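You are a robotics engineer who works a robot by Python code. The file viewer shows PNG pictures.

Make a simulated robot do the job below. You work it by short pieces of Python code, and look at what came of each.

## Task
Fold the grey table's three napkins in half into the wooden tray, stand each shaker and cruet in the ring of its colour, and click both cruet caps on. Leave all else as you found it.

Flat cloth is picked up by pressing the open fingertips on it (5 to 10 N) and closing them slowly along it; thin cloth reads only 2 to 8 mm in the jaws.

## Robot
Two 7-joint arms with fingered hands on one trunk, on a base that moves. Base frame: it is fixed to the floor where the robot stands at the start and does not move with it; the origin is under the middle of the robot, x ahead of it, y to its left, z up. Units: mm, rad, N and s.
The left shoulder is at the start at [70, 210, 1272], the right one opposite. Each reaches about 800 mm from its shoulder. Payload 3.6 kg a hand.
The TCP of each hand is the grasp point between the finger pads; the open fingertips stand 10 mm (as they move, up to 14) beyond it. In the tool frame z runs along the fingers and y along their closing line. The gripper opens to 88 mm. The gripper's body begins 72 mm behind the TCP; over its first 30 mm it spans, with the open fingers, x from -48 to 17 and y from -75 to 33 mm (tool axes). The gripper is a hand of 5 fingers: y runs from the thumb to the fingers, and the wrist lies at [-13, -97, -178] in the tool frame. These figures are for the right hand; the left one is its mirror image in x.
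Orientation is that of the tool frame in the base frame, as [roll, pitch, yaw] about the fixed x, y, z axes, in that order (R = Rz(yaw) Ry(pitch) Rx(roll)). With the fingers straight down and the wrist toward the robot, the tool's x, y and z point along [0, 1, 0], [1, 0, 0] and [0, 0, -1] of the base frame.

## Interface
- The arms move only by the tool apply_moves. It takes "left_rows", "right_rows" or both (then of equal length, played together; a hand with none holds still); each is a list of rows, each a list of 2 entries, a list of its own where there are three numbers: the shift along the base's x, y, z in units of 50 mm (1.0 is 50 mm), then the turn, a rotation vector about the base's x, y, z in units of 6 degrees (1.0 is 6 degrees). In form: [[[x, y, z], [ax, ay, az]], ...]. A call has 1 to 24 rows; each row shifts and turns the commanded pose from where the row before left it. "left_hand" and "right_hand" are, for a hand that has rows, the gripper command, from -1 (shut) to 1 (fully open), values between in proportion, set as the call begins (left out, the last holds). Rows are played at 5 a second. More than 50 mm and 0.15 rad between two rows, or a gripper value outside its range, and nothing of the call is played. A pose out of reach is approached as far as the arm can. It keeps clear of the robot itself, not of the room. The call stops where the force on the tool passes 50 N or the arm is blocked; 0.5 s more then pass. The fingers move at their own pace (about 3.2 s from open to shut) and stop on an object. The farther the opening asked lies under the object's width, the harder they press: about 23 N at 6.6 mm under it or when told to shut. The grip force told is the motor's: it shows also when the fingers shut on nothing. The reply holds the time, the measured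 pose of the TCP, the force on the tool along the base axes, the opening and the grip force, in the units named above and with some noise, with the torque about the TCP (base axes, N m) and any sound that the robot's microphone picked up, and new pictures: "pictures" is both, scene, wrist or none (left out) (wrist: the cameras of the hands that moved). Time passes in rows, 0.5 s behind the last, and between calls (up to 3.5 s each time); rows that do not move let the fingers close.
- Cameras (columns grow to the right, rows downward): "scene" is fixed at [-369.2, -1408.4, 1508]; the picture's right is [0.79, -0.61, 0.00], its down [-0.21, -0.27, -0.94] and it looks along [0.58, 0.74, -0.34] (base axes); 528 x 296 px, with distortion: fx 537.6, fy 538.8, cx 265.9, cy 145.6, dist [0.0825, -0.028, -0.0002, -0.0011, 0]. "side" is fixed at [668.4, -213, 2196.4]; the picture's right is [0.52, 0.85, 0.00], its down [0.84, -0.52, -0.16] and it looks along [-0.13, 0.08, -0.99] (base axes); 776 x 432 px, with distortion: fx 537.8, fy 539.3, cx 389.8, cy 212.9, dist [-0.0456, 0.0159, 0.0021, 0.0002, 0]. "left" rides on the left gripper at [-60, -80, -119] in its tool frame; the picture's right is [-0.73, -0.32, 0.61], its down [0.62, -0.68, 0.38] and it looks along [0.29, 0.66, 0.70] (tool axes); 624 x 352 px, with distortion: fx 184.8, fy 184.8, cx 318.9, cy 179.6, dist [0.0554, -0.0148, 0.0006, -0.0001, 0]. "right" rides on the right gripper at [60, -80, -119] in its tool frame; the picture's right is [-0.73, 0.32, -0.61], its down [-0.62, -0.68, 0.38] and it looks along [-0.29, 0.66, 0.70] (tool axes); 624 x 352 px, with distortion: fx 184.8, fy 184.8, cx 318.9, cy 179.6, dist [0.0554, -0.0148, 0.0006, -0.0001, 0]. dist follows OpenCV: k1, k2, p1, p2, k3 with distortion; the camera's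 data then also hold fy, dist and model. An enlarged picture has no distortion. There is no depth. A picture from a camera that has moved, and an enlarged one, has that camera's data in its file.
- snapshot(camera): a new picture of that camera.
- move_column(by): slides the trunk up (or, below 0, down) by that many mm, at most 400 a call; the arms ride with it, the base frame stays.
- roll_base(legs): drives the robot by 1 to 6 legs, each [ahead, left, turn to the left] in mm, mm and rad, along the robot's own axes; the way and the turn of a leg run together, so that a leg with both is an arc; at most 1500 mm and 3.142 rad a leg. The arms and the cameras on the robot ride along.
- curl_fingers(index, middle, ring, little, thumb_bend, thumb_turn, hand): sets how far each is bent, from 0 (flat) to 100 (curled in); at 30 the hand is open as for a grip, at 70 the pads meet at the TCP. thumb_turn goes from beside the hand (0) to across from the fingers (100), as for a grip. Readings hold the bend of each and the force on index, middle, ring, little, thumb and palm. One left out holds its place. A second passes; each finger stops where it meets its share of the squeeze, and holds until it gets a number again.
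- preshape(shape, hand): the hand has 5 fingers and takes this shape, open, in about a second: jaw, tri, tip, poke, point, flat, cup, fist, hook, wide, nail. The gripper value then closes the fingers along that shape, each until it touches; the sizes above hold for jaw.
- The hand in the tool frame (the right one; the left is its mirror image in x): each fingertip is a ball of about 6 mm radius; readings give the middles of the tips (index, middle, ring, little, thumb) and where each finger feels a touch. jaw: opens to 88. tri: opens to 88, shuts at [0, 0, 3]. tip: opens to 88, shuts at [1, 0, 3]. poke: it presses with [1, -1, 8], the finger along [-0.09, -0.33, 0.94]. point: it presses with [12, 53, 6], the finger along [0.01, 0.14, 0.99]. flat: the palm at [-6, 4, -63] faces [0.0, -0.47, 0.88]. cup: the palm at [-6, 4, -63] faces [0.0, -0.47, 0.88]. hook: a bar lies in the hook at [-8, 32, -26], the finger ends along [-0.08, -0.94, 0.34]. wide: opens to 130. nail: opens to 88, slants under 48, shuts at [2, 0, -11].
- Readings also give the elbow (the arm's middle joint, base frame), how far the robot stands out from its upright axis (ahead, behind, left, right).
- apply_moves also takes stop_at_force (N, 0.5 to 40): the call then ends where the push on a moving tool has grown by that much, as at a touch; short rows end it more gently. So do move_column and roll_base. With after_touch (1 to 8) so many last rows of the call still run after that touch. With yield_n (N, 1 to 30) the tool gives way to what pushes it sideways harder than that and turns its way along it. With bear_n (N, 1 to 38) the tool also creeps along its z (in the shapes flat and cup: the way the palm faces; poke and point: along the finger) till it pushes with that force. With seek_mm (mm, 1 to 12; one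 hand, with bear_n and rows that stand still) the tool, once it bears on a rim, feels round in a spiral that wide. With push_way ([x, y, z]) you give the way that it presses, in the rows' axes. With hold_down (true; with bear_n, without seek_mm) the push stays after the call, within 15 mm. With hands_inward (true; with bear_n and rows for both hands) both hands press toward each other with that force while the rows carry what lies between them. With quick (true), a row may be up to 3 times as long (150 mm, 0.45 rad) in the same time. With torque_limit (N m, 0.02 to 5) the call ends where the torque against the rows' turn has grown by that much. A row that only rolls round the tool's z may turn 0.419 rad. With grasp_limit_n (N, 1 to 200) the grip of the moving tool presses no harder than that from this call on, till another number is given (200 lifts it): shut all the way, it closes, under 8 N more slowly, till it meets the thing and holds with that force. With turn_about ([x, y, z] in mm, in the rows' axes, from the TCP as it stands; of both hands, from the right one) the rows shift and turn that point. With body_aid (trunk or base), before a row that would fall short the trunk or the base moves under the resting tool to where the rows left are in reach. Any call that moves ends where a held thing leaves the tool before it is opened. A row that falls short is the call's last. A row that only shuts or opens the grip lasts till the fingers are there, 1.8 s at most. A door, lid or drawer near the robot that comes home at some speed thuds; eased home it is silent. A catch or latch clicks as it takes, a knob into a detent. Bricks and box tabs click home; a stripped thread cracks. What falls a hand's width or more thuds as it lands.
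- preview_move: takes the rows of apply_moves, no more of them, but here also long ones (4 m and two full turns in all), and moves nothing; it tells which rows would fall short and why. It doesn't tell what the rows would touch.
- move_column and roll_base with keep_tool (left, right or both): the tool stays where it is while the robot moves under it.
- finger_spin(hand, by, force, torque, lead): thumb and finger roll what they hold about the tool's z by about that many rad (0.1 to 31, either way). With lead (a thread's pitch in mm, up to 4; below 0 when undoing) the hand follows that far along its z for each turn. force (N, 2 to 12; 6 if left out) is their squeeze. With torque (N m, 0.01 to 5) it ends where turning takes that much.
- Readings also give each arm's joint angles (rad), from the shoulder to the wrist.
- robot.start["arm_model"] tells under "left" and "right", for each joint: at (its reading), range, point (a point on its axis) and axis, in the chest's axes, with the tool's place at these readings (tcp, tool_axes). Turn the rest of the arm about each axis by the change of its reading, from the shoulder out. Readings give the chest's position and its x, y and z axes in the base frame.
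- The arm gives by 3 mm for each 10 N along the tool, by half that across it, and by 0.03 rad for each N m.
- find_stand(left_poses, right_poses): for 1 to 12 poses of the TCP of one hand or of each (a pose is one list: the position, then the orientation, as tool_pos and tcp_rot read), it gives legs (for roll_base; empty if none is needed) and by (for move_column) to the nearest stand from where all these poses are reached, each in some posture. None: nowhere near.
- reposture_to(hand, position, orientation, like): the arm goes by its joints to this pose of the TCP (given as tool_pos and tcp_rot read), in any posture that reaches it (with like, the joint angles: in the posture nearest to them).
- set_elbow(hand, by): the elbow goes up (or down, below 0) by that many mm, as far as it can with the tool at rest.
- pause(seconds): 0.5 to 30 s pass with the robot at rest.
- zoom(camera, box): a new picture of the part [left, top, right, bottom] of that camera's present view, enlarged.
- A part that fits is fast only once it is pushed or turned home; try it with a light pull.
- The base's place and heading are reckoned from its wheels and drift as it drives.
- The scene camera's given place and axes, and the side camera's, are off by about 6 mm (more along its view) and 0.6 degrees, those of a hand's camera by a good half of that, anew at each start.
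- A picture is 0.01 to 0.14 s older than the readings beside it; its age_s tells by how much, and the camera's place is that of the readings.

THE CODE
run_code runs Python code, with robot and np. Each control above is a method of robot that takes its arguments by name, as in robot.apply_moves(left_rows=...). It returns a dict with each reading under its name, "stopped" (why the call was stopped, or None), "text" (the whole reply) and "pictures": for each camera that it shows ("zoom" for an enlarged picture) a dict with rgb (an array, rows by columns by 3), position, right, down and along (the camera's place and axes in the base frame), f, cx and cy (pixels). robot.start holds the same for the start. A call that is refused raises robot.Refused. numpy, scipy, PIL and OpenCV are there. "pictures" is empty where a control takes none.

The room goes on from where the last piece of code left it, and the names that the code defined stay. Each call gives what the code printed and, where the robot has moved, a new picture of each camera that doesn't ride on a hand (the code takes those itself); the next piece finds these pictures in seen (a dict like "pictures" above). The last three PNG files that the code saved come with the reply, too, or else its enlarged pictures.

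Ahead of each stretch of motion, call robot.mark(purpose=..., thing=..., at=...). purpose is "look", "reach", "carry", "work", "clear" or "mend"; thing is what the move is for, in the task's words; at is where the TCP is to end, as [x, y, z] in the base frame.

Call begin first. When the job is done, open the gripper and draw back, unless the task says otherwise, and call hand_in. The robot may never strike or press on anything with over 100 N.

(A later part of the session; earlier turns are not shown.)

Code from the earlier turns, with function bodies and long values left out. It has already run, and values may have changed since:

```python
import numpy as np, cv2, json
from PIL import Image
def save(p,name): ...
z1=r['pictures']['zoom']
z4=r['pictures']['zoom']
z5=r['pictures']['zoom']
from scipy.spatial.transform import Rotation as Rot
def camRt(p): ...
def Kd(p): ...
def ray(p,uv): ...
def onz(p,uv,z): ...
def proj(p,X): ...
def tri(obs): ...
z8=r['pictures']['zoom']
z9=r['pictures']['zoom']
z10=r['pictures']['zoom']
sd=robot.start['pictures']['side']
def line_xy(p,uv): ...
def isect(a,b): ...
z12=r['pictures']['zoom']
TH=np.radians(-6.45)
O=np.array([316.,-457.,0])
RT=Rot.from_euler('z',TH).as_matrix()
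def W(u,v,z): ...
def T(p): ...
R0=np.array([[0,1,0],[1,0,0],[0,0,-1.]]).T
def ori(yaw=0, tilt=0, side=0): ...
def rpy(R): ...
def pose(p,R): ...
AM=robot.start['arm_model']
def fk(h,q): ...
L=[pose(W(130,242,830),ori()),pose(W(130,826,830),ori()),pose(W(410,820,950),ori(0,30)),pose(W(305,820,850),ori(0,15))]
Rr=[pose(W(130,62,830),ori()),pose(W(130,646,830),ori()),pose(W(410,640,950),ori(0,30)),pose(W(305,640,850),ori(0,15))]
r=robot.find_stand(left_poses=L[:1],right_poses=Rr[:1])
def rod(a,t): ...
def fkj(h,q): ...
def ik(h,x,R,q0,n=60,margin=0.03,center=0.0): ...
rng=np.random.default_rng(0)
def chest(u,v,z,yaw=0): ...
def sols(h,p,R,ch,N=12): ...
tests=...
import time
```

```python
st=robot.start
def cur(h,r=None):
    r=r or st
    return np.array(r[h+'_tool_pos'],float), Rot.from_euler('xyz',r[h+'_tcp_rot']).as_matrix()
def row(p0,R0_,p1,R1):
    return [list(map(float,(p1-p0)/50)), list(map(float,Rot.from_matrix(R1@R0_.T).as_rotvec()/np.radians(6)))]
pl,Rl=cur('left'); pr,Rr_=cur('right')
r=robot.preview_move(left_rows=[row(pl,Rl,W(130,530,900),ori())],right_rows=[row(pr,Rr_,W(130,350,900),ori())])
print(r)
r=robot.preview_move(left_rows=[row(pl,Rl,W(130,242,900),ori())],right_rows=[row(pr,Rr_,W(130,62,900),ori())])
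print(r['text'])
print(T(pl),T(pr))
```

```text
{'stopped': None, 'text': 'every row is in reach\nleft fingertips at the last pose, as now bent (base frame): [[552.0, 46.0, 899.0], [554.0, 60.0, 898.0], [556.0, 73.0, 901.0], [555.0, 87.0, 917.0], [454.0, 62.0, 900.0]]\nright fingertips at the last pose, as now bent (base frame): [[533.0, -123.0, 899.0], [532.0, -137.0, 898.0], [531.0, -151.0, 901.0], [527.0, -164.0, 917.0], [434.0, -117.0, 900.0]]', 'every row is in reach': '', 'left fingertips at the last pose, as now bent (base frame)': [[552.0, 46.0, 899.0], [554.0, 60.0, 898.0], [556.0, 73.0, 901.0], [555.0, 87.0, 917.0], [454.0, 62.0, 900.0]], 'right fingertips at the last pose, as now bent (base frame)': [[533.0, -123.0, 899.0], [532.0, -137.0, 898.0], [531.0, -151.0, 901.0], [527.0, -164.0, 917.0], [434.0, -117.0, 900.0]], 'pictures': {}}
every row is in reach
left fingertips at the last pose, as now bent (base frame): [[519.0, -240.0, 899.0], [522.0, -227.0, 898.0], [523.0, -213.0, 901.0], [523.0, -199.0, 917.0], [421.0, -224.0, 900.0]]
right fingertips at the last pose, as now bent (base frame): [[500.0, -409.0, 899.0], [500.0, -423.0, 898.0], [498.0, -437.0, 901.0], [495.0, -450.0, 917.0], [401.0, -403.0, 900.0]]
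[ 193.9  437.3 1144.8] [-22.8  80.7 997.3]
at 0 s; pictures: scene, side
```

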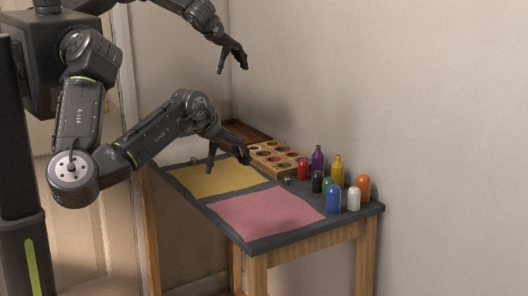

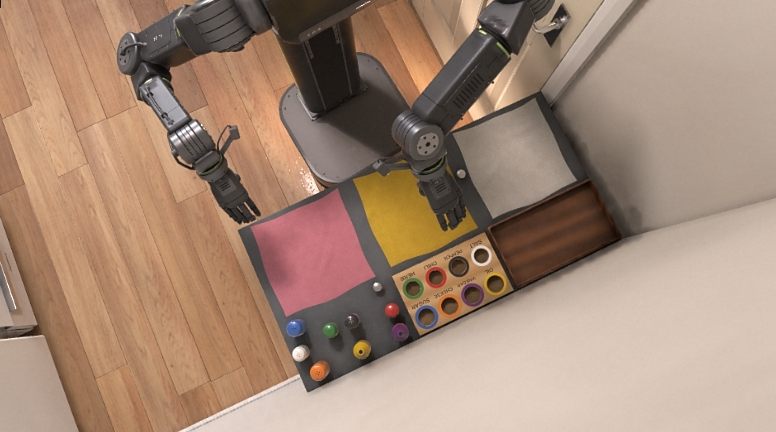

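```python
def manifold(h,p,R,ch,qs=None,step=0.05,margin=0.05):
    c,Rc=ch; x=Rc.T@(p-c); Rr=Rc.T@R; m=AM[h]
    res=[]; seeds=list(qs or [])
    mir=np.array([1,1,1,1,1,1,1.]) if h=='left' else np.array([1,1,1,1,1,1,1.])
    seeds+= [np.array(s) for s in ([2.0,0.3,-2,1.6,-1.5,1.0,-1.6],[1.6,0.6,-2,1.7,0.3,-0.8,1.6],[0.8,1.1,-1.5,1.9,-0.3,-0.7,1.7],[0,0.2,-0.4,1.9,-0.3,-1,0.6],[0.3,-0.2,-0.9,1.5,-0.7,-1.1,1.0],[-0.6,0.5,0.6,2.1,0.9,-1,0])]
    for s in seeds:
        q,pts=ik(h,x,Rr,s,margin=margin)
        if q is None: continue
        if any(np.abs(np.array([a[0] for a in br])-q).max(axis=1).min()<0.15 for br in res): continue
        br=[(q,T(Rc@pts[3]+c))]
        for sg in (1,-1):
            qq=q.copy(); prev=None; seg=[]
            for k in range(150):
                _,_,pts,J=fkj(h,qq); n=np.linalg.svd(J)[2][-1]
                if prev is None:
                    n=n*np.sign(n[np.argmax(np.abs(n))])*sg
                elif n@prev<0: n=-n
                prev=n; q1=qq+step*n
                if (q1<m['lo']+margin).any() or (q1>m['hi']-margin).any(): break
                q1,pts=ik(h,x,Rr,q1,margin=margin,n=10)
                if q1 is None: break
                qq=q1; seg.append((qq,T(Rc@pts[3]+c)))
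            br=br+seg if sg==1 else seg[::-1]+br
        res.append(br)
    return res
def showm(h,u,v,z,t,stn,n=6):
    ms=manifold(h,W(u,v,z),ori(0,t),chest(*stn))
    print(' ',h,(u,v,z,t),'none' if not ms else '')
    for br in ms:
        idx=np.unique(np.linspace(0,len(br)-1,n).astype(int))
        print('     ',' '.join(str(br[i][1].round().astype(int)) for i in idx), br[idx[0]][0], br[idx[-1]][0])
tests=[('left',130,530,830,0),('right',130,350,830,0),('left',130,826,830,0),('right',130,646,830,0),('left',410,815,950,30),('right',410,635,950,30),('left',305,815,860,5),('right',305,635,860,5)]
for stn in [(-200,500,1272,0),(-200,450,1272,25),(-200,450,1200,25)]:
    print(stn)
    for a in tests: showm(*a,stn)
```

```text
3  991] [-153  409  988] [-148  404  986] [-142  400  984] [-136  396  983] [-0.2 -0.3 -0.9  1.6 -0.8 -1.3  0.9] [-0.1 -0.3 -1.   1.6 -0.7 -1.4  0.9]
  left (410, 815, 950, 30) 
      [  74  941 1271] [  23  968 1198] [ -16  957 1125] [ -47  899 1042] [-40 768 983] [  26  628 1022] [ 1.7  0.9 -2.5  1.7 -0.4 -0.7  2.4] [ 0.5 -0.3  0.8  1.7  0.3 -1.  -1. ]
  right (410, 635, 950, 30) 
      [ 148  415 1242] [ 150  411 1238] [ 151  404 1231] [ 153  398 1223] [ 153  391 1215] [ 153  386 1206] [ 1.5 -0.4 -2.4  1.1 -2.6  1.1 -0.9] [ 1.4 -0.2 -2.1  1.1 -2.8  1.2 -1.1]
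      [ 149  414 1241] [ 153  382 1200] [ 141  362 1149] [ 114  361 1101] [  77  378 1063] [  35  411 1043] [ 1.5 -0.3 -2.4  1.1  0.6 -1.1  2.2] [ 0.6 -0.3 -0.8  1.1 -0.8 -1.   1.1]
  left (305, 815, 860, 5) 
      [ -11  978 1176] [ -27  976 1153] [ -45  968 1124] [ -66  951 1089] [ -85  917 1047] [ -96  866 1007] [ 0.9  1.1 -1.5  1.8 -2.8  0.7 -1.9] [ 0.   0.5 -0.1  1.8 -2.7  1.  -2.9]
      [  57  954 1255] [   5  977 1196] [ -38  972 1136] [ -86  915 1045] [-90 774 973] [-18 627 999] [ 1.6  1.  -2.5  1.8  0.1 -0.6  2. ] [ 0.3 -0.3  0.8  1.8  0.1 -1.3 -0.8]
  right (305, 635, 860, 5) 
      [ 147  415 1230] [ 150  399 1213] [ 150  382 1189] [ 146  367 1165] [ 138  357 1139] [ 126  351 1115] [ 1.5 -0.4 -2.4  1.2 -2.2  1.  -1. ] [ 1.  -0.1 -1.7  1.2 -2.8  1.3 -1.5]
      [ 148  411 1226] [ 149  373 1175] [ 129  352 1120] [  89  351 1067] [  43  371 1032] [ -10  412 1017] [ 1.5 -0.3 -2.4  1.2  0.9 -1.   2.1] [ 0.4 -0.3 -0.7  1.2 -0.5 -1.2  0.9]
(-200, 450, 1272, 25)
  left (130, 530, 830, 0) 
      [  52  770 1191] [  55  765 1197] [  58  760 1202] [  64  749 1214] [  67  743 1219] [  71  730 1229] [ 1.4 -0.  -2.4  1.9 -2.8  1.2 -1. ] [ 1.5 -0.2 -2.5  1.9 -2.8  1.1 -0.8]
      [-259  529 1000] [-234  655  964] [-164  758  984] [ -76  812 1044] [   9  807 1131] [  71  731 1229] [-0.4 -0.3 -0.5  1.9 -0.4 -1.  -0.1] [ 1.5 -0.2 -2.5  1.9  0.4 -1.1  2.3]
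  right (130, 350, 830, 0) 
      [-256  304 1043] [-241  239 1036] [-209  176 1034] [-155  116 1041] [ -95   78 1053] [ -28   58 1070] [-0.8 -0.3  0.1  2.4 -0.2 -0.9  0.1] [-0.5  0.9 -0.6  2.4 -0.4 -1.4  1.5]
  left (130, 826, 830, 0) 
      [-169  959 1181] [-191  954 1157] [-210  945 1132] [-227  930 1105] [-243  908 1076] [-256  870 1038] [ 1.1  1.  -1.9  1.8 -2.8  0.6 -1.9] [ 0.1  0.7 -0.6  1.8 -2.6  0.9 -2.9]
      [-155  616  978] [-243  747  974] [-255  876 1044] [-218  939 1120] [-169  959 1183] [-104  951 1241] [ 0.1 -0.3  0.4  1.8  0.2 -1.4 -0.9] [ 1.5  0.8 -2.5  1.8  0.  -0.5  1.8]
  right (130, 646, 830, 0) 
      [ 161  511 1241] [ 165  507 1236] [ 169  502 1231] [ 173  497 1226] [ 176  492 1221] [ 179  488 1216] [ 1.5 -0.3 -2.5  1.7 -2.1  1.2 -0.4] [ 1.4 -0.2 -2.4  1.7 -2.2  1.4 -0.5]
      [ 179  487 1215] [ 176  492 1220] [ 173  497 1226] [ 169  501 1231] [ 166  506 1236] [ 162  511 1240] [ 1.4 -0.2 -2.4  1.7  0.9 -1.4  2.7] [ 1.5 -0.3 -2.5  1.7  1.  -1.2  2.8]
      [-124  387  990] [-0.2 -0.3 -0.6  1.7 -0.9 -1.4  1. ] [-0.2 -0.3 -0.6  1.7 -0.9 -1.4  1. ]
  left (410, 815, 950, 30) 
      [ -55  832 1074] [ -54  840 1083] [ -53  848 1091] [ -51  855 1099] [ -49  860 1108] [ -46  866 1119] [ 0.8  0.3 -0.8  1.1 -2.6  0.4 -2.9] [ 1.   0.4 -1.2  1.1 -2.8  0.3 -2.4]
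      [  -9  669 1056] [ -48  764 1040] [ -54  844 1086] [ -38  876 1142] [ -16  880 1193] [  22  850 1252] [ 0.6 -0.4  0.4  1.1  0.4 -0.8 -1. ] [ 1.6  0.2 -2.5  1.1 -0.5 -0.4  2.8]
  right (410, 635, 950, 30) 
      [ 222  433 1278] [ 225  428 1274] [ 227  424 1270] [ 229  419 1266] [ 231  415 1262] [ 1.7  0.  -2.5  1.4 -2.5  1.3 -0.7] [ 1.6  0.1 -2.4  1.4 -2.6  1.4 -0.8]
      [ 223  432 1278] [ 225  428 1274] [ 227  423 1270] [ 229  419 1266] [ 231  415 1261] [ 1.7  0.  -2.5  1.4  0.6 -1.3  2.4] [ 1.6  0.1 -2.4  1.4  0.6 -1.4  2.4]
      [ 133  350 1032] [ 113  360 1021] [  87  375 1010] [  61  394 1005] [  36  416 1005] [  13  440 1011] [ 0.6  0.1 -0.9  1.4 -0.6 -1.4  1.3] [ 0.3 -0.3 -0.2  1.4 -1.1 -0.9  0.8]
  left (305, 815, 860, 5) 
      [ -97  852 1060] [ -86  883 1100] [ -65  900 1146] [ -41  901 1189] [ -17  890 1223] [   2  874 1246] [ 0.7  0.4 -0.9  1.3 -2.5  0.8 -2.9] [ 1.6  0.3 -2.5  1.3 -2.8  0.2 -1.3]
      [ -44  656 1025] [ -89  751 1009] [ -98  848 1056] [ -72  897 1133] [ -30  897 1206] [   5  871 1249] [ 0.5 -0.3  0.4  1.3  0.  -1.1 -0.8] [ 1.6  0.3 -2.5  1.3  0.3 -0.2  1.9]
  right (305, 635, 860, 5) 
      [ 217  443 1259] [ 223  428 1246] [ 228  415 1232] [ 232  398 1212] [ 232  386 1197] [ 230  372 1176] [ 1.6 -0.  -2.5  1.5 -2.2  1.1 -0.7] [ 1.3  0.2 -2.   1.5 -2.6  1.4 -1. ]
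      [ 216  444 1259] [ 223  429 1246] [ 228  415 1233] [ 232  398 1213] [ 232  387 1198] [ 230  373 1177] [ 1.6 -0.  -2.5  1.5  0.9 -1.1  2.4] [ 1.3  0.2 -2.   1.5  0.6 -1.4  2.1]
      [ 21 389 990] [ 16 393 990] [  5 401 991] [  0 406 992] [-10 415 994] [-20 424 997] [ 0.3 -0.2 -0.5  1.5 -0.6 -1.4  0.9] [ 0.2 -0.3 -0.3  1.5 -0.8 -1.2  0.8]
(-200, 450, 1200, 25)
  left (130, 530, 830, 0) 
      [  33  813 1119] [  47  799 1148] [  61  776 1182] [  69  753 1208] [  74  719 1238] [  73  682 1262] [ 1.4  0.1 -2.1  2.1 -2.7  1.4 -1.3] [ 1.9 -0.3 -2.5  2.1 -2.6  1.  -0.6]
      [  30  816 1114] [  44  803 1142] [  59  780 1177] [  69  752 1210] [  74  718 1239] [  73  680 1263] [ 1.3  0.2 -2.1  2.1  0.4 -1.4  1.8] [ 1.9 -0.3 -2.5  2.1  0.5 -1.   2.6]
      [-248  527  928] [-247  535  924] [-246  543  920] [-245  551  916] [-243  560  913] [-242  568  910] [-0.4 -0.4 -0.6  2.1 -0.5 -1.3 -0.1] [-0.3 -0.2 -0.7  2.1 -0.4 -1.4  0. ]
  right (130, 350, 830, 0) none
  left (130, 826, 830, 0) 
      [-255  876  972] [-245  928 1031] [-226  954 1079] [-205  967 1120] [-178  972 1160] [-140  966 1207] [ 0.2  0.7 -0.4  2.  -2.5  1.1 -2.9] [ 1.7  0.9 -2.5  2.  -2.8  0.5 -1.6]
      [-133  963 1215] [-178  972 1161] [-210  965 1111] [-237  942 1054] [-254  888  984] [-238  783  913] [ 1.8  0.9 -2.5  2.   0.3 -0.5  1.6] [ 0.   0.4 -0.1  2.   0.5 -1.4 -0.2]
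  right (130, 646, 830, 0) 
      [ 150  518 1250] [ 155  514 1246] [ 161  510 1241] [ 166  506 1235] [ 171  502 1230] [ 180  493 1219] [ 1.8 -0.4 -2.4  1.9 -2.   1.2 -0.3] [ 1.7 -0.2 -2.3  1.9 -2.1  1.3 -0.4]
      [ 183  491 1215] [ 178  495 1221] [ 174  499 1227] [ 169  503 1232] [ 164  508 1237] [ 153  516 1247] [ 1.7 -0.2 -2.3  1.9  1.1 -1.4  2.7] [ 1.8 -0.3 -2.4  1.9  1.2 -1.2  2.8]
  left (410, 815, 950, 30) 
      [ -52  843 1015] [ -53  865 1037] [ -51  881 1061] [ -47  892 1085] [ -42  898 1107] [ -36  901 1129] [ 0.8  0.3 -0.7  1.3 -2.6  0.6 -2.9] [ 1.3  0.5 -1.6  1.3 -2.8  0.4 -1.9]
      [ -2 672 990] [-42 782 981] [ -52  868 1042] [ -39  900 1119] [ -18  895 1183] [  12  860 1240] [ 0.7 -0.3  0.3  1.3  0.3 -0.9 -0.8] [ 1.8  0.3 -2.5  1.3 -0.4 -0.4  2.6]
  right (410, 635, 950, 30) 
      [ 217  425 1271] [ 221  421 1267] [ 224  416 1263] [ 227  411 1258] [ 229  407 1254] [ 1.9  0.  -2.5  1.6 -2.4  1.3 -0.7] [ 1.8  0.1 -2.4  1.6 -2.4  1.4 -0.8]
      [ 217  425 1271] [ 221  420 1267] [ 224  416 1262] [ 227  411 1258] [ 230  407 1253] [ 1.9  0.  -2.5  1.6  0.8 -1.3  2.4] [ 1.8  0.1 -2.4  1.6  0.7 -1.4  2.3]
      [102 385 951] [ 91 393 947] [ 75 406 944] [ 64 415 943] [ 47 429 944] [ 32 444 947] [ 0.5 -0.  -0.6  1.6 -0.7 -1.4  0.9] [ 0.4 -0.3 -0.2  1.6 -0.9 -1.1  0.7]
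  left (305, 815, 860, 5) 
      [-96 857 994] [ -91  897 1043] [ -77  918 1096] [ -57  922 1148] [ -33  909 1197] [  -9  885 1233] [ 0.7  0.4 -0.7  1.5 -2.5  1.  -2.9] [ 1.8  0.4 -2.5  1.5 -2.5  0.3 -1.5]
      [-34 655 961] [-80 762 946] [-96 863 999] [ -81  915 1082] [ -48  919 1168] [  -9  885 1233] [ 0.5 -0.3  0.3  1.5 -0.  -1.3 -0.7] [ 1.8  0.4 -2.5  1.5  0.6 -0.3  1.6]
  right (305, 635, 860, 5) 
      [ 214  438 1255] [ 221  429 1246] [ 229  415 1232] [ 234  406 1221] [ 240  393 1205] [ 243  382 1187] [ 1.8 -0.  -2.5  1.7 -2.1  1.1 -0.7] [ 1.6  0.2 -2.1  1.7 -2.3  1.3 -1. ]
      [ 213  439 1256] [ 220  429 1247] [ 229  415 1232] [ 236  402 1216] [ 241  390 1200] [ 244  379 1182] [ 1.8 -0.  -2.5  1.7  1.  -1.1  2.4] [ 1.6  0.2 -2.1  1.7  0.8 -1.4  2.2]
at 0 s; pictures: none, as the robot has not moved
```

```python
def best(h,p,R,ch,vmax=820):
    c,Rc=ch; x=Rc.T@(p-c); Rr=Rc.T@R; m=AM[h]
    q=None
    for s in ([0,0.1,-0.3,1.8,-0.3,-1,0.5],[0.8,0.3,-1.3,1.5,0,-1,1.5],[-0.5,0.4,0.4,2.1,0.6,-1,0]):
        q,pts=ik(h,x,Rr,s,margin=0.0,n=40)
        if q is not None: break
    if q is None: return -1,None,None
    def sc_(q,pts):
        mg=min((q-m['lo']).min(),(m['hi']-q).min()); e=T(Rc@pts[3]+c)
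        return min(mg,(vmax+30-e[1])/200), e
    b=(*sc_(q,pts),q)
    for sg in (1,-1):
        qq=q.copy(); prev=None
        for k in range(30):
            J=fkj(h,qq)[3]; n=np.linalg.svd(J)[2][-1]
            if prev is None: n=n*np.sign(n[2])*sg
            elif n@prev<0: n=-n
            prev=n; q1=qq+0.15*n
            if (q1<m['lo']).any() or (q1>m['hi']).any(): break
            q1,pts=ik(h,x,Rr,q1,margin=0,n=8)
            if q1 is None: break
            qq=q1; s,e=sc_(qq,pts)
            if s>b[0]: b=(s,e,qq)
    return b
t0=time.time(); out=[]
for u in (-260,-200,-140):
  for v in (520,580):
    for z in (1240,1300,1360):
      for yaw in (0,15):
        stn=(u,v,z,yaw); ch=chest(*stn)
        s=[best(h,W(a,b,c),ori(0,t),ch)[0] for h,a,b,c,t in tests]
        out.append((min(s[2:]),stn,np.round(s,2)))
out.sort(key=lambda a:-a[0])
np.set_printoptions(precision=2)
for o in out[:14]: print(round(o[0],2),o[1],o[2])
print(time.time()-t0)
```

```text
0.32 (-200, 580, 1360, 0) [0.32 0.59 0.32 0.32 0.34 0.42 0.32 0.39]
0.31 (-140, 580, 1360, 0) [0.33 0.5  0.34 0.32 0.35 0.41 0.31 0.31]
0.29 (-140, 580, 1360, 15) [0.33 0.47 0.36 0.34 0.3  0.44 0.29 0.33]
0.29 (-260, 580, 1360, 0) [0.33 0.6  0.34 0.3  0.34 0.29 0.33 0.36]
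0.26 (-200, 580, 1360, 15) [0.3  0.53 0.36 0.32 0.26 0.49 0.28 0.37]
0.26 (-260, 520, 1360, 15) [0.38 0.59 0.45 0.26 0.34 0.46 0.37 0.44]
0.24 (-200, 520, 1360, 15) [0.39 0.51 0.44 0.24 0.36 0.41 0.39 0.31]
0.23 (-140, 520, 1360, 0) [0.43 0.5  0.43 0.23 0.44 0.28 0.45 0.25]
0.23 (-200, 580, 1300, 0) [0.24 0.37 0.33 0.23 0.33 0.38 0.34 0.32]
0.23 (-140, 580, 1300, 15) [0.25 0.23 0.36 0.23 0.29 0.38 0.33 0.24]
0.23 (-140, 520, 1360, 15) [0.42 0.45 0.49 0.23 0.39 0.37 0.4  0.27]
0.22 (-260, 580, 1360, 15) [0.3  0.62 0.33 0.32 0.22 0.53 0.26 0.43]
0.22 (-200, 520, 1360, 0) [0.39 0.59 0.43 0.22 0.43 0.23 0.43 0.27]
0.22 (-260, 580, 1300, 15) [0.21 0.4  0.3  0.22 0.22 0.48 0.25 0.35]
7.000388145446777
at 0 s; pictures: none, as the robot has not moved
```

```python
def zm(cam,box,name=None):
    p=robot.zoom(camera=cam,box=[int(round(b)) for b in box])['pictures']['zoom']; p['cam']=cam
    if name: save(p,name)
    return p
zl1=zm('left',[325,130,475,250],'a.png'); zr1=zm('right',[170,0,380,175],'b.png'); zl2=zm('left',[400,25,624,200],'c.png')
zs_rack=zm('side',[385,228,520,338]); zs_shk=zm('side',[278,272,418,390]); zc_rack=zm('scene',[235,128,323,180])
print(zl1['f'],zs_rack['f'],zs_shk['f'])
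for stn in [(-220,340,1360,0),(-240,360,1360,0),(-240,380,1360,-10)]:
    for h,a in [('left',(132,243,830,0)),('right',(132,59,830,0)),('left',(132,243,960,0)),('right',(132,59,960,0))]:
        print(stn,h,best(h,W(*a[:3]),ori(0,a[3]),chest(*stn)))
```

```text
542.8 2131.7 1979.8
(-220, 340, 1360, 0) left (np.float64(0.2646673667514672), array([-131.34,  491.05, 1058.73]), array([ 0.01, -0.12, -0.94,  1.39, -0.63, -1.15,  1.09]))
(-220, 340, 1360, 0) right (np.float64(0.6713286526366307), array([-242.34,    8.21, 1092.82]), array([-0.43,  0.42, -0.07,  1.84,  0.2 , -0.74,  0.25]))
(-220, 340, 1360, 0) left (np.float64(0.05920161642121613), array([-193.07,  429.75, 1080.15]), array([-0.22, -0.34, -0.76,  1.81, -0.78, -1.32,  0.6 ]))
(-220, 340, 1360, 0) right (np.float64(0.2343318772482963), array([-251.08,   -2.73, 1101.29]), array([-0.47,  0.44,  0.1 ,  2.28,  0.31, -1.15,  0.23]))
(-240, 360, 1360, 0) left (np.float64(0.24020893300048884), array([-113.29,  501.22, 1066.  ]), array([ 0.15, -0.15, -1.03,  1.27, -0.54, -1.17,  1.18]))
(-240, 360, 1360, 0) right (np.float64(0.7361740364658698), array([-215.64,  -45.58, 1127.51]), array([-0.3 ,  0.73, -0.33,  1.78,  0.17, -0.67,  0.65]))
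(-240, 360, 1360, 0) left (np.float64(0.03536432333837869), array([-174.37,  450.81, 1076.74]), array([-0.08, -0.34, -0.8 ,  1.7 , -0.72, -1.38,  0.69]))
(-240, 360, 1360, 0) right (np.float64(0.30732412122307506), array([-244.94,  -38.09, 1128.62]), array([-0.43,  0.66,  0.04,  2.21,  0.38, -1.08,  0.4 ]))
(-240, 380, 1360, -10) left (np.float64(0.22533644705674227), array([-109.97,  504.14, 1061.83]), array([ 0.06, -0.15, -0.85,  1.33, -0.64, -1.19,  1.18]))
(-240, 380, 1360, -10) right (np.float64(0.8204061626046457), array([-133.81,  -91.23, 1203.24]), array([ 0.65,  0.97, -1.59,  1.67, -0.01, -0.59,  1.44]))
(-240, 380, 1360, -10) left (np.float64(0.016296997417810266), array([-176.63,  450.  , 1082.18]), array([-0.15, -0.39, -0.65,  1.76, -0.82, -1.35,  0.69]))
(-240, 380, 1360, -10) right (np.float64(0.423077911120989), array([-228.21,  -77.6 , 1168.57]), array([-0.02,  0.94, -0.47,  2.09,  0.43, -0.98,  0.63]))
at 0 s; pictures: a.png, b.png, c.png
```

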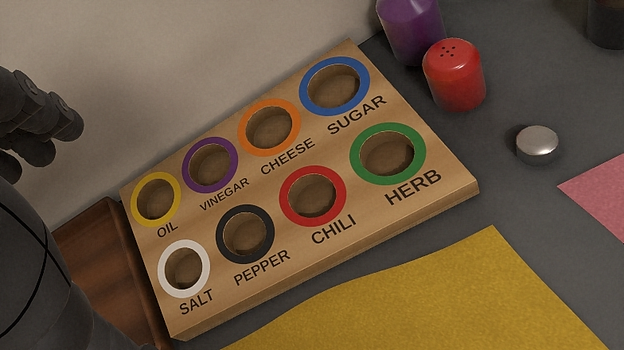

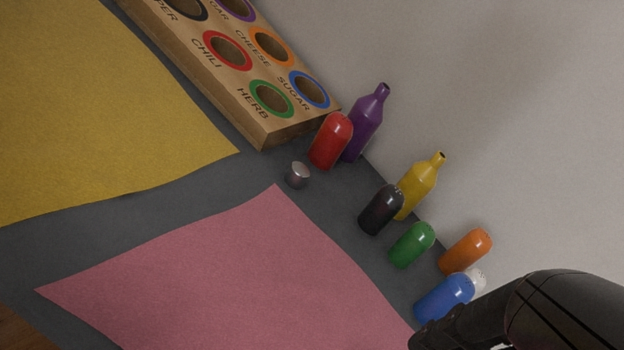

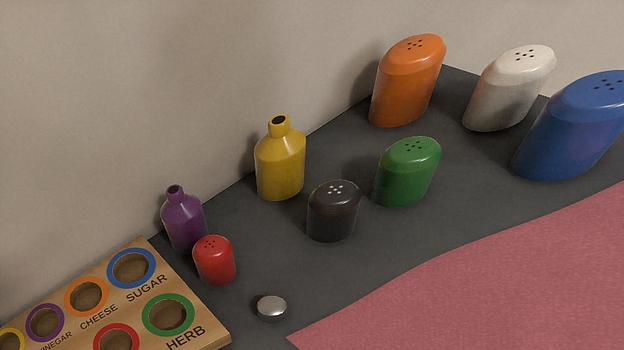

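```python
stA=(-230,280,1360,0)
for h,a in [('left',(132,243,830,0)),('right',(132,59,830,0)),('left',(132,243,930,0)),('left',(132,243,1000,25)),('right',(132,59,1000,25))]:
    print(h,a,best(h,W(*a[:3]),ori(0,a[3]),chest(*stA)))
last=robot.start
def show(r,hs=('left','right')):
    global last; last=r
    print('stopped:',r['stopped'],'t',r.get('clock'))
    for h in hs:
        if h+'_tool_pos' in r:
            print(h,'T',T(r[h+'_tool_pos']),'rot',r[h+'_tcp_rot'],'F',r[h+'_wrist_force'],'open',r[h+'_opening'],'grip',r[h+'_grip_force'],'ff',r[h+'_finger forces'],'elbow',T(r[h+'_elbow']).round(),'q',r[h+'_joint angles'])
    print('base',r.get('robot x, y, heading'),'chest',T(r['chest position']) if 'chest position' in r else None)
    ex=[l for l in r['text'].split('\n') if not any(l.startswith(k) for k in ('left_','right_','clock','trunk travel','robot x','stands out','chest'))]
    if ex: print(' | '.join(ex))
def leg_to(u,v,yaw=0,r=None):
    x,y,hd=(r or last)['robot x, y, heading']; p=W(u,v,0)[:2]-np.array([x,y]); dth=TH+np.radians(yaw)-hd
    a=hd+dth/2; d=np.array([[np.cos(a),np.sin(a)],[-np.sin(a),np.cos(a)]])@p
    if abs(dth)>1e-6: d*= (dth/2)/np.sin(dth/2)
    return [float(d[0]),float(d[1]),float(dth)]
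robot.mark(purpose='reach',thing='pink napkin',at=list(W(132,243,930)))
r=robot.move_column(by=88); show(r)
lg=leg_to(-230,280); print(lg)
r=robot.roll_base(legs=[lg]); show(r)
```

```text
left (132, 243, 830, 0) (np.float64(0.32619674586569825), array([-165.55,  463.94, 1053.23]), array([-0.08, -0.02, -0.79,  1.55, -0.58, -1.09,  0.94]))
right (132, 59, 830, 0) (np.float64(0.6032329047712535), array([-237.68,  -31.32, 1079.96]), array([-0.36,  0.36, -0.22,  1.86,  0.  , -0.81,  0.42]))
left (132, 243, 930, 0) (np.float64(0.153915992367315), array([-206.94,  414.72, 1065.14]), array([-0.23, -0.19, -0.66,  1.89, -0.64, -1.26,  0.56]))
left (132, 243, 1000, 25) (np.float64(0.3499226274400662), array([-236.5 ,  456.17, 1063.17]), array([-0.31, -0.04, -0.86,  2.05, -1.03, -1.06,  0.84]))
right (132, 59, 1000, 25) (np.float64(0.1271021754290822), array([-315.7 ,  109.74, 1096.13]), array([-0.62, -0.14,  0.17,  2.39,  0.29, -0.7 , -0.34]))
stopped: None t 1.6
left T [ 193.73  437.03 1231.9 ] rot [-3.138, -0.002, 1.571] F [-0.2, -0.4, -0.2] open 87.8 grip 0.2 ff [0.0, 0.0, 0.1, 0.1, 0.0, 0.0] elbow [ -42.  689. 1482.] q [2.016, 0.159, -1.958, 1.588, -1.792, 1.164, -1.627]
right T [ -23.24   80.9  1084.8 ] rot [-3.138, -0.003, 1.572] F [0.2, 0.2, -0.2] open 87.8 grip 0.0 ff [0.0, 0.0, 0.1, 0.1, 0.0, 0.1] elbow [-391.    8. 1167.] q [-0.723, 0.62, 0.75, 2.513, 0.894, -1.328, 0.147]
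base [-2.0, 2.0, 0.002] chest [-363.17  417.24 1359.3 ]
[129.357460548712, -148.09795252112693, -0.11457373675363426]
stopped: None t 4.0
left T [ 332.22  233.1  1233.4 ] rot [-3.14, -0.002, 1.456] F [-0.2, -0.2, 0.2] open 87.8 grip 0.1 ff [0.0, 0.1, 0.0, 0.1, 0.0, 0.0] elbow [ 128.  510. 1482.] q [2.019, 0.161, -1.957, 1.59, -1.791, 1.166, -1.628]
right T [  75.58  -96.12 1086.1 ] rot [-3.14, -0.002, 1.457] F [0.5, -0.2, -0.4] open 87.8 grip 0.1 ff [0.0, 0.0, 0.1, 0.1, 0.0, 0.1] elbow [-298. -127. 1167.] q [-0.723, 0.621, 0.752, 2.515, 0.894, -1.33, 0.148]
base [123.8, -155.1, -0.111] chest [-223.46  277.25 1359.3 ]
at 4 s; pictures: scene, side
```

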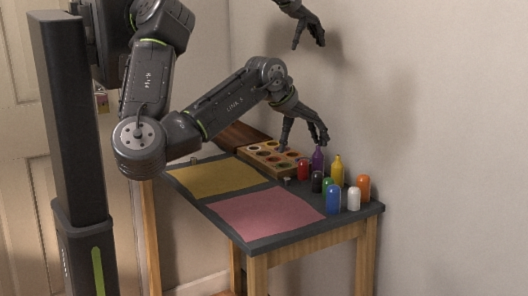

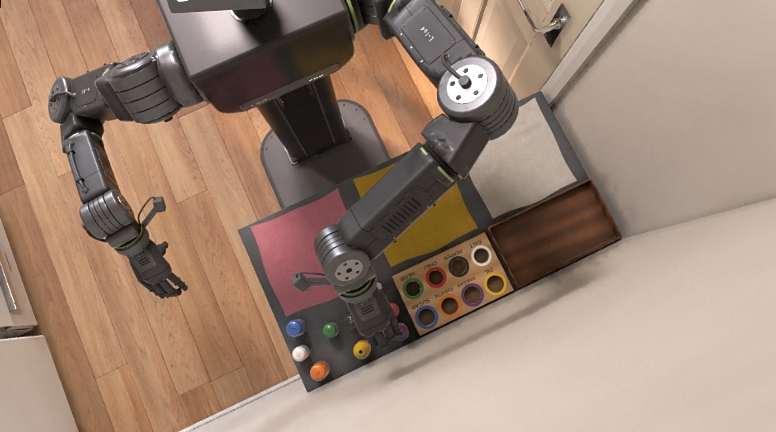

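```python
def chest_now(r=None):
    r=r or last; return np.array(r['chest position'],float), np.array(r['chest axes'],float).T
c,Rc=chest_now()
q0=np.array(last['left_joint angles'])
x,R,pts,_=fkj('left',q0); print('fk check',T(Rc@x+c))
tgt=W(132,250,960); Rt_=ori(0,10)
s,e,q1=best('left',tgt,Rt_,(c,Rc)); print(s,e,q1)
for a in np.linspace(0,1,11):
    q=q0+(q1-q0)*a; x,R,pts,_=fkj('left',q)
    print(round(a,1),T(Rc@x+c).round(),'wrist',T(Rc@pts[5]+c).round(),'elbow',T(Rc@pts[3]+c).round())
pl1=robot.snapshot(camera='left')['pictures']['left']; pr1=robot.snapshot(camera='right')['pictures']['right']; save(pl1,'a.png'); save(pr1,'b.png')
```

```text
fk check [ 330.13  234.62 1234.91]
0.24692543152332722 [-234.13  423.18 1068.9 ] [-0.34 -0.15 -0.7   2.02 -0.78 -1.14  0.6 ]
0.0 [ 330.  235. 1235.] wrist [ 233.  248. 1413.] elbow [ 126.  511. 1483.]
0.1 [ 241.  131. 1175.] wrist [ 209.  221. 1354.] elbow [ 147.  500. 1417.]
0.2 [ 151.   50. 1175.] wrist [ 178.  200. 1309.] elbow [ 153.  489. 1348.]
0.3 [  91.   -1. 1221.] wrist [ 146.  187. 1277.] elbow [ 143.  479. 1280.]
0.4 [  80.  -18. 1281.] wrist [ 118.  180. 1254.] elbow [ 117.  470. 1216.]
0.5 [ 113.   -5. 1321.] wrist [  95.  179. 1237.] elbow [  78.  461. 1160.]
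0.6 [ 170.   32. 1318.] wrist [  78.  185. 1222.] elbow [  27.  452. 1114.]
0.7 [ 221.   84. 1264.] wrist [  64.  197. 1203.] elbow [ -33.  444. 1080.]
0.8 [ 240.  142. 1171.] wrist [  51.  214. 1179.] elbow [ -98.  437. 1061.]
0.9 [ 211.  199. 1061.] wrist [  32.  236. 1150.] elbow [-167.  430. 1057.]
1.0 [132. 250. 960.] wrist [   6.  263. 1118.] elbow [-234.  423. 1069.]
at 4 s; pictures: a.png, b.png
```

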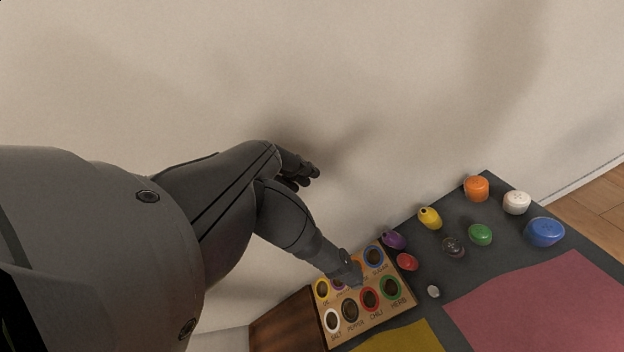

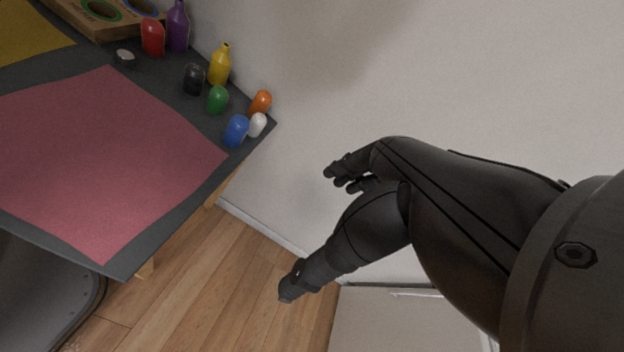

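```python
robot.mark(purpose='reach',thing='pink napkin',at=list(tgt))
try:
    r=robot.reposture_to(hand='left',position=[float(a) for a in tgt],orientation=[float(a) for a in rpy(Rt_)],like=[float(a) for a in q1]); show(r)
except robot.Refused as e: print('refused',e)
```

```text
stopped: None t 8.4
left T [131.97 249.81 960.5 ] rot [2.967, -0.002, 1.454] F [-0.2, -1.0, -0.8] open 87.8 grip 0.1 ff [0.0, 0.0, 0.0, 0.1, 0.1, 0.0] elbow [-201.  461. 1056.] q [-0.218, -0.017, -0.812, 2.03, -0.723, -1.265, 0.737]
right T [  75.6   -97.22 1085.7 ] rot [-3.14, -0.003, 1.457] F [0.3, -0.2, 0.1] open 87.8 grip 0.1 ff [0.1, 0.1, 0.1, 0.0, 0.0, 0.1] elbow [-297. -127. 1167.] q [-0.719, 0.623, 0.749, 2.513, 0.894, -1.33, 0.15]
base [123.8, -155.1, -0.111] chest [-224.51  275.83 1359.4 ]
at 8 s; pictures: scene, side
```

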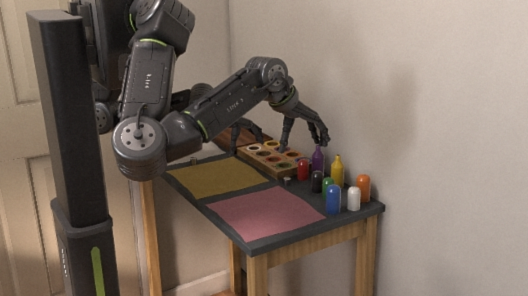

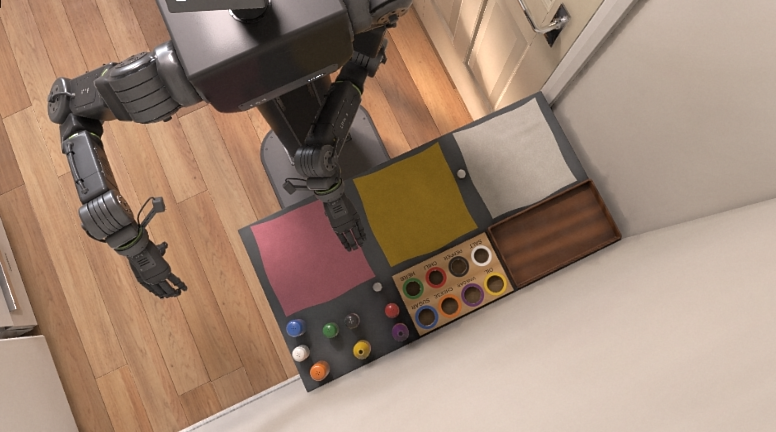

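```python
from scipy.spatial.transform import Slerp
def cur(h,r=None):
    r=r or last
    return np.array(r[h+'_tool_pos'],float), Rot.from_euler('xyz',r[h+'_tcp_rot']).as_matrix()
def plan(wps,step=40,astep=0.12,ease=True):
    # wps: {hand:[(p,R),...]} equal counts; rows on straight pieces, eased at both ends
    hs=list(wps); P={h:[cur(h)]+list(wps[h]) for h in hs}; K=len(P[hs[0]])-1
    stp=step if isinstance(step,(list,tuple)) else [step]*K
    cost=[]
    for k in range(K):
        cost.append(max(1e-6,max(max(np.linalg.norm(P[h][k+1][0]-P[h][k][0])/stp[k],Rot.from_matrix(P[h][k+1][1]@P[h][k][1].T).magnitude()/astep) for h in hs)))
    S=np.r_[0,np.cumsum(cost)]; tot=S[-1]
    if ease and tot>2:
        n=int(np.ceil(tot+1)); w=np.ones(n); w[0]=w[-1]=0.5
    else: n=max(1,int(np.ceil(tot))); w=np.ones(n)
    ss=np.r_[0,np.cumsum(w)]/w.sum()*tot; ss[-1]=tot
    rows={}
    for h in hs:
        ps=np.array([np.interp(ss,S,[a[0][i] for a in P[h]]) for i in range(3)]).T
        Rs=Slerp(S,Rot.from_matrix([a[1] for a in P[h]]))(np.clip(ss,0,tot)).as_matrix()
        rows[h]=[row(ps[i],Rs[i],ps[i+1],Rs[i+1]) for i in range(n)]
    return rows
Z=[[0,0,0],[0,0,0]]
views=[]
def go(wps,grip=None,step=40,astep=0.12,hold=0,prev=True,quiet=False,**kw):
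    rows=plan(wps,step,astep)
    for h in rows: rows[h]+= [Z]*hold
    n=len(next(iter(rows.values())))
    if prev and n<=24:
        pv=robot.preview_move(**{h+'_rows':rows[h] for h in rows})
        if not pv['text'].startswith('every row is in reach'):
            print('PREVIEW:',pv['text']); return None
    for i in range(0,n,24):
        a={h+'_rows':rows[h][i:i+24] for h in rows}
        if grip is not None and i==0:
            for h in rows:
                g=grip[h] if isinstance(grip,dict) else grip
                if g is not None: a[h+'_hand']=float(g)
        r=robot.apply_moves(**a,**kw)
        if r['stopped']: break
    if quiet:
        global last; last=r
        if r['stopped']: print('stopped',r['stopped'])
    else: show(r,list(rows))
    return r
def G(mm): return mm/44.-1
def snap(cam,name=None):
    p=robot.snapshot(camera=cam)['pictures'][cam]; p['cam']=cam
    if name: save(p,name)
    return p
pl2=snap('left')
robot.mark(purpose='reach',thing='pink napkin',at=list(W(132,243,900)))
r=go({'left':[(W(132,244,905),ori())],'right':[(W(132,58,905),ori())]},grip=G(70))
pl3=snap('left','a.png'); pr3=snap('right','b.png'); save(pl2,'c.png')
print(last['left_fingertips'],last['right_fingertips'])
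```

```text
stopped: None t 11.4
left T [132.27 244.51 904.4 ] rot [-3.14, 0.0, 1.461] F [-0.4, -0.2, 0.3] open 71.9 grip 0.2 ff [0.1, 0.0, 0.0, 0.0, 0.0, 0.0] elbow [-175.  460. 1053.] q [-0.133, -0.023, -0.782, 1.848, -0.557, -1.299, 0.777]
right T [131.09  59.1  905.6 ] rot [-3.14, -0.003, 1.457] F [-0.5, -0.3, 0.5] open 70.4 grip 0.0 ff [0.0, 0.1, 0.0, 0.0, 0.1, 0.0] elbow [-243.  -48. 1087.] q [-0.41, 0.4, -0.176, 2.154, 0.045, -1.054, 0.412]
base [123.8, -155.1, -0.111] chest [-224.09  276.58 1359.6 ]
left joints allow a turn about the tool's z of: [4.538, -0.175] | right joints allow a turn about the tool's z of: [0.873, -4.712]
[[-5.2, 40.6, 3.7], [9.4, 41.4, 4.2], [23.7, 41.4, -0.1], [36.0, 40.6, -12.0], [-0.3, -40.2, 3.0]] [[5.8, 41.1, 3.0], [-9.5, 40.6, 3.5], [-22.8, 41.1, -0.1], [-36.1, 41.8, -12.6], [0.1, -40.3, 3.5]]
at 11 s; pictures: scene, side, a.png, b.png, c.png
```

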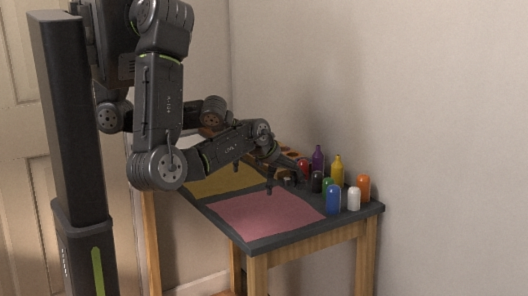

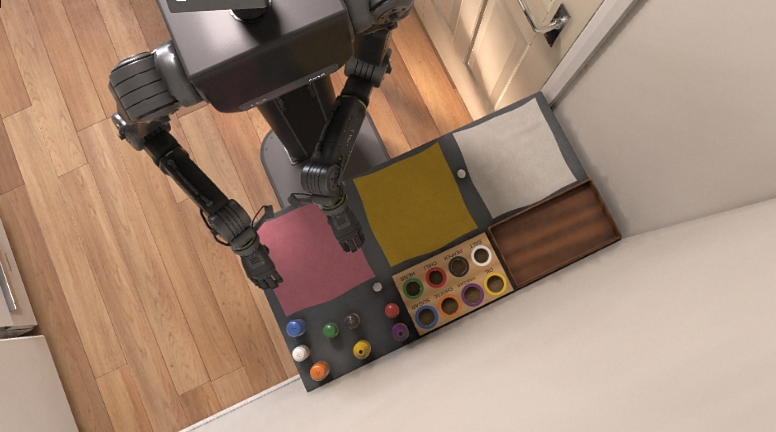

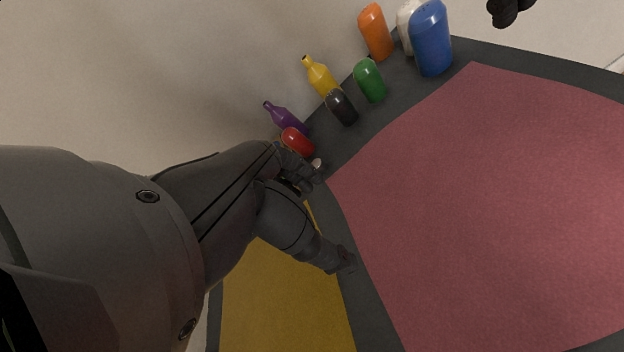

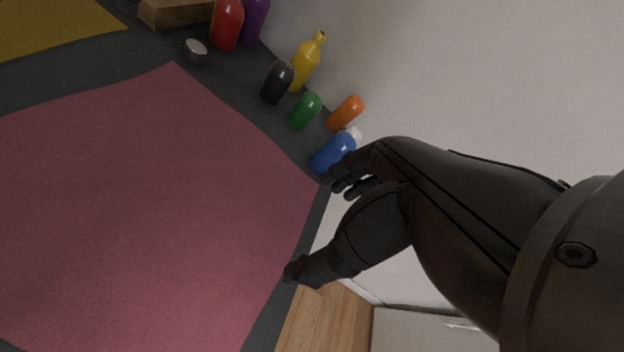

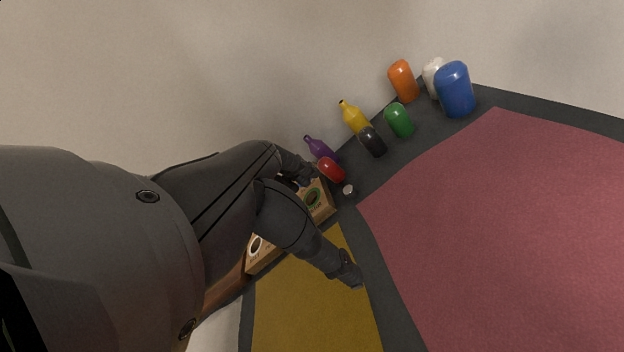

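```python
def ortho(p,z,ur,vr,s=2.0,grid=50):
    us=np.arange(ur[1],ur[0],-1/s); vs=np.arange(vr[1],vr[0],-1/s)
    V,U=np.meshgrid(vs,us); X=O+np.c_[U.ravel(),V.ravel(),np.full(U.size,z)]@RT.T
    R,t=camRt(p); c=(X-t)@R.T; K,d=Kd(p)
    zc=np.maximum(c[:,2],1e-3); x=c[:,0]/zc; y=c[:,1]/zc; r2=x*x+y*y
    k=1+d[0]*r2+d[1]*r2*r2
    xd=x*k+2*d[2]*x*y+d[3]*(r2+2*x*x); yd=y*k+d[2]*(r2+2*y*y)+2*d[3]*x*y
    mx=K[0,0]*xd+K[0,2]; my=K[1,1]*yd+K[1,2]
    bad=(c[:,2]<5)|((r2>4.6)&(d[1]<0)); mx[bad]=-9
    im=cv2.remap(np.ascontiguousarray(p['rgb']).astype(np.uint8),mx.reshape(U.shape).astype(np.float32),my.reshape(U.shape).astype(np.float32),cv2.INTER_CUBIC)
    if grid:
        ov=im.copy()
        for u in range(int(np.ceil(ur[0]/grid))*grid,int(ur[1]),grid):
            y_=int(round((ur[1]-u)*s)); cv2.line(ov,(0,y_),(im.shape[1],y_),(0,255,255),1); cv2.putText(im,str(u),(2,y_-2),0,0.4,(0,255,255),1); cv2.putText(ov,str(u),(2,y_-2),0,0.4,(0,255,255),1)
        for v in range(int(np.ceil(vr[0]/grid))*grid,int(vr[1]),grid):
            x_=int(round((vr[1]-v)*s)); cv2.line(ov,(x_,0),(x_,im.shape[0]),(0,255,255),1); cv2.putText(im,str(v),(x_+2,12),0,0.4,(0,255,255),1); cv2.putText(ov,str(v),(x_+2,12),0,0.4,(0,255,255),1)
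        im=cv2.addWeighted(im,0.65,ov,0.35,0)
    return im
def sv(im,name): Image.fromarray(im).save(name)
def bright(im,g=0.7): return (255*(im/255.)**g).astype(np.uint8)
for n,o in [('FL',[(pl3,(327,181)),(pr3,(172,60)),(pl2,(357,207)),(pr1,(108,65)),(pl1,(442,307))]),('FR',[(pl3,(472,61)),(pl2,(494,107)),(pr1,(229,155)),(pl1,(577,251))])]:
    X,e=tri(o); print(n,T(X),e)
ims=[bright(ortho(p,822,(-20,300),(0,310),1.6)) for p in (pl3,pr3,pr1)]
sv(np.hstack(ims),'a.png')
```

```text
FL [247.48 270.51 805.4 ] [6.2 5.5 4.  3.2 3.4]
FR [246.26  26.73 802.7 ] [1.4 1.6 3.3 2.2]
at 11 s; pictures: a.png
```

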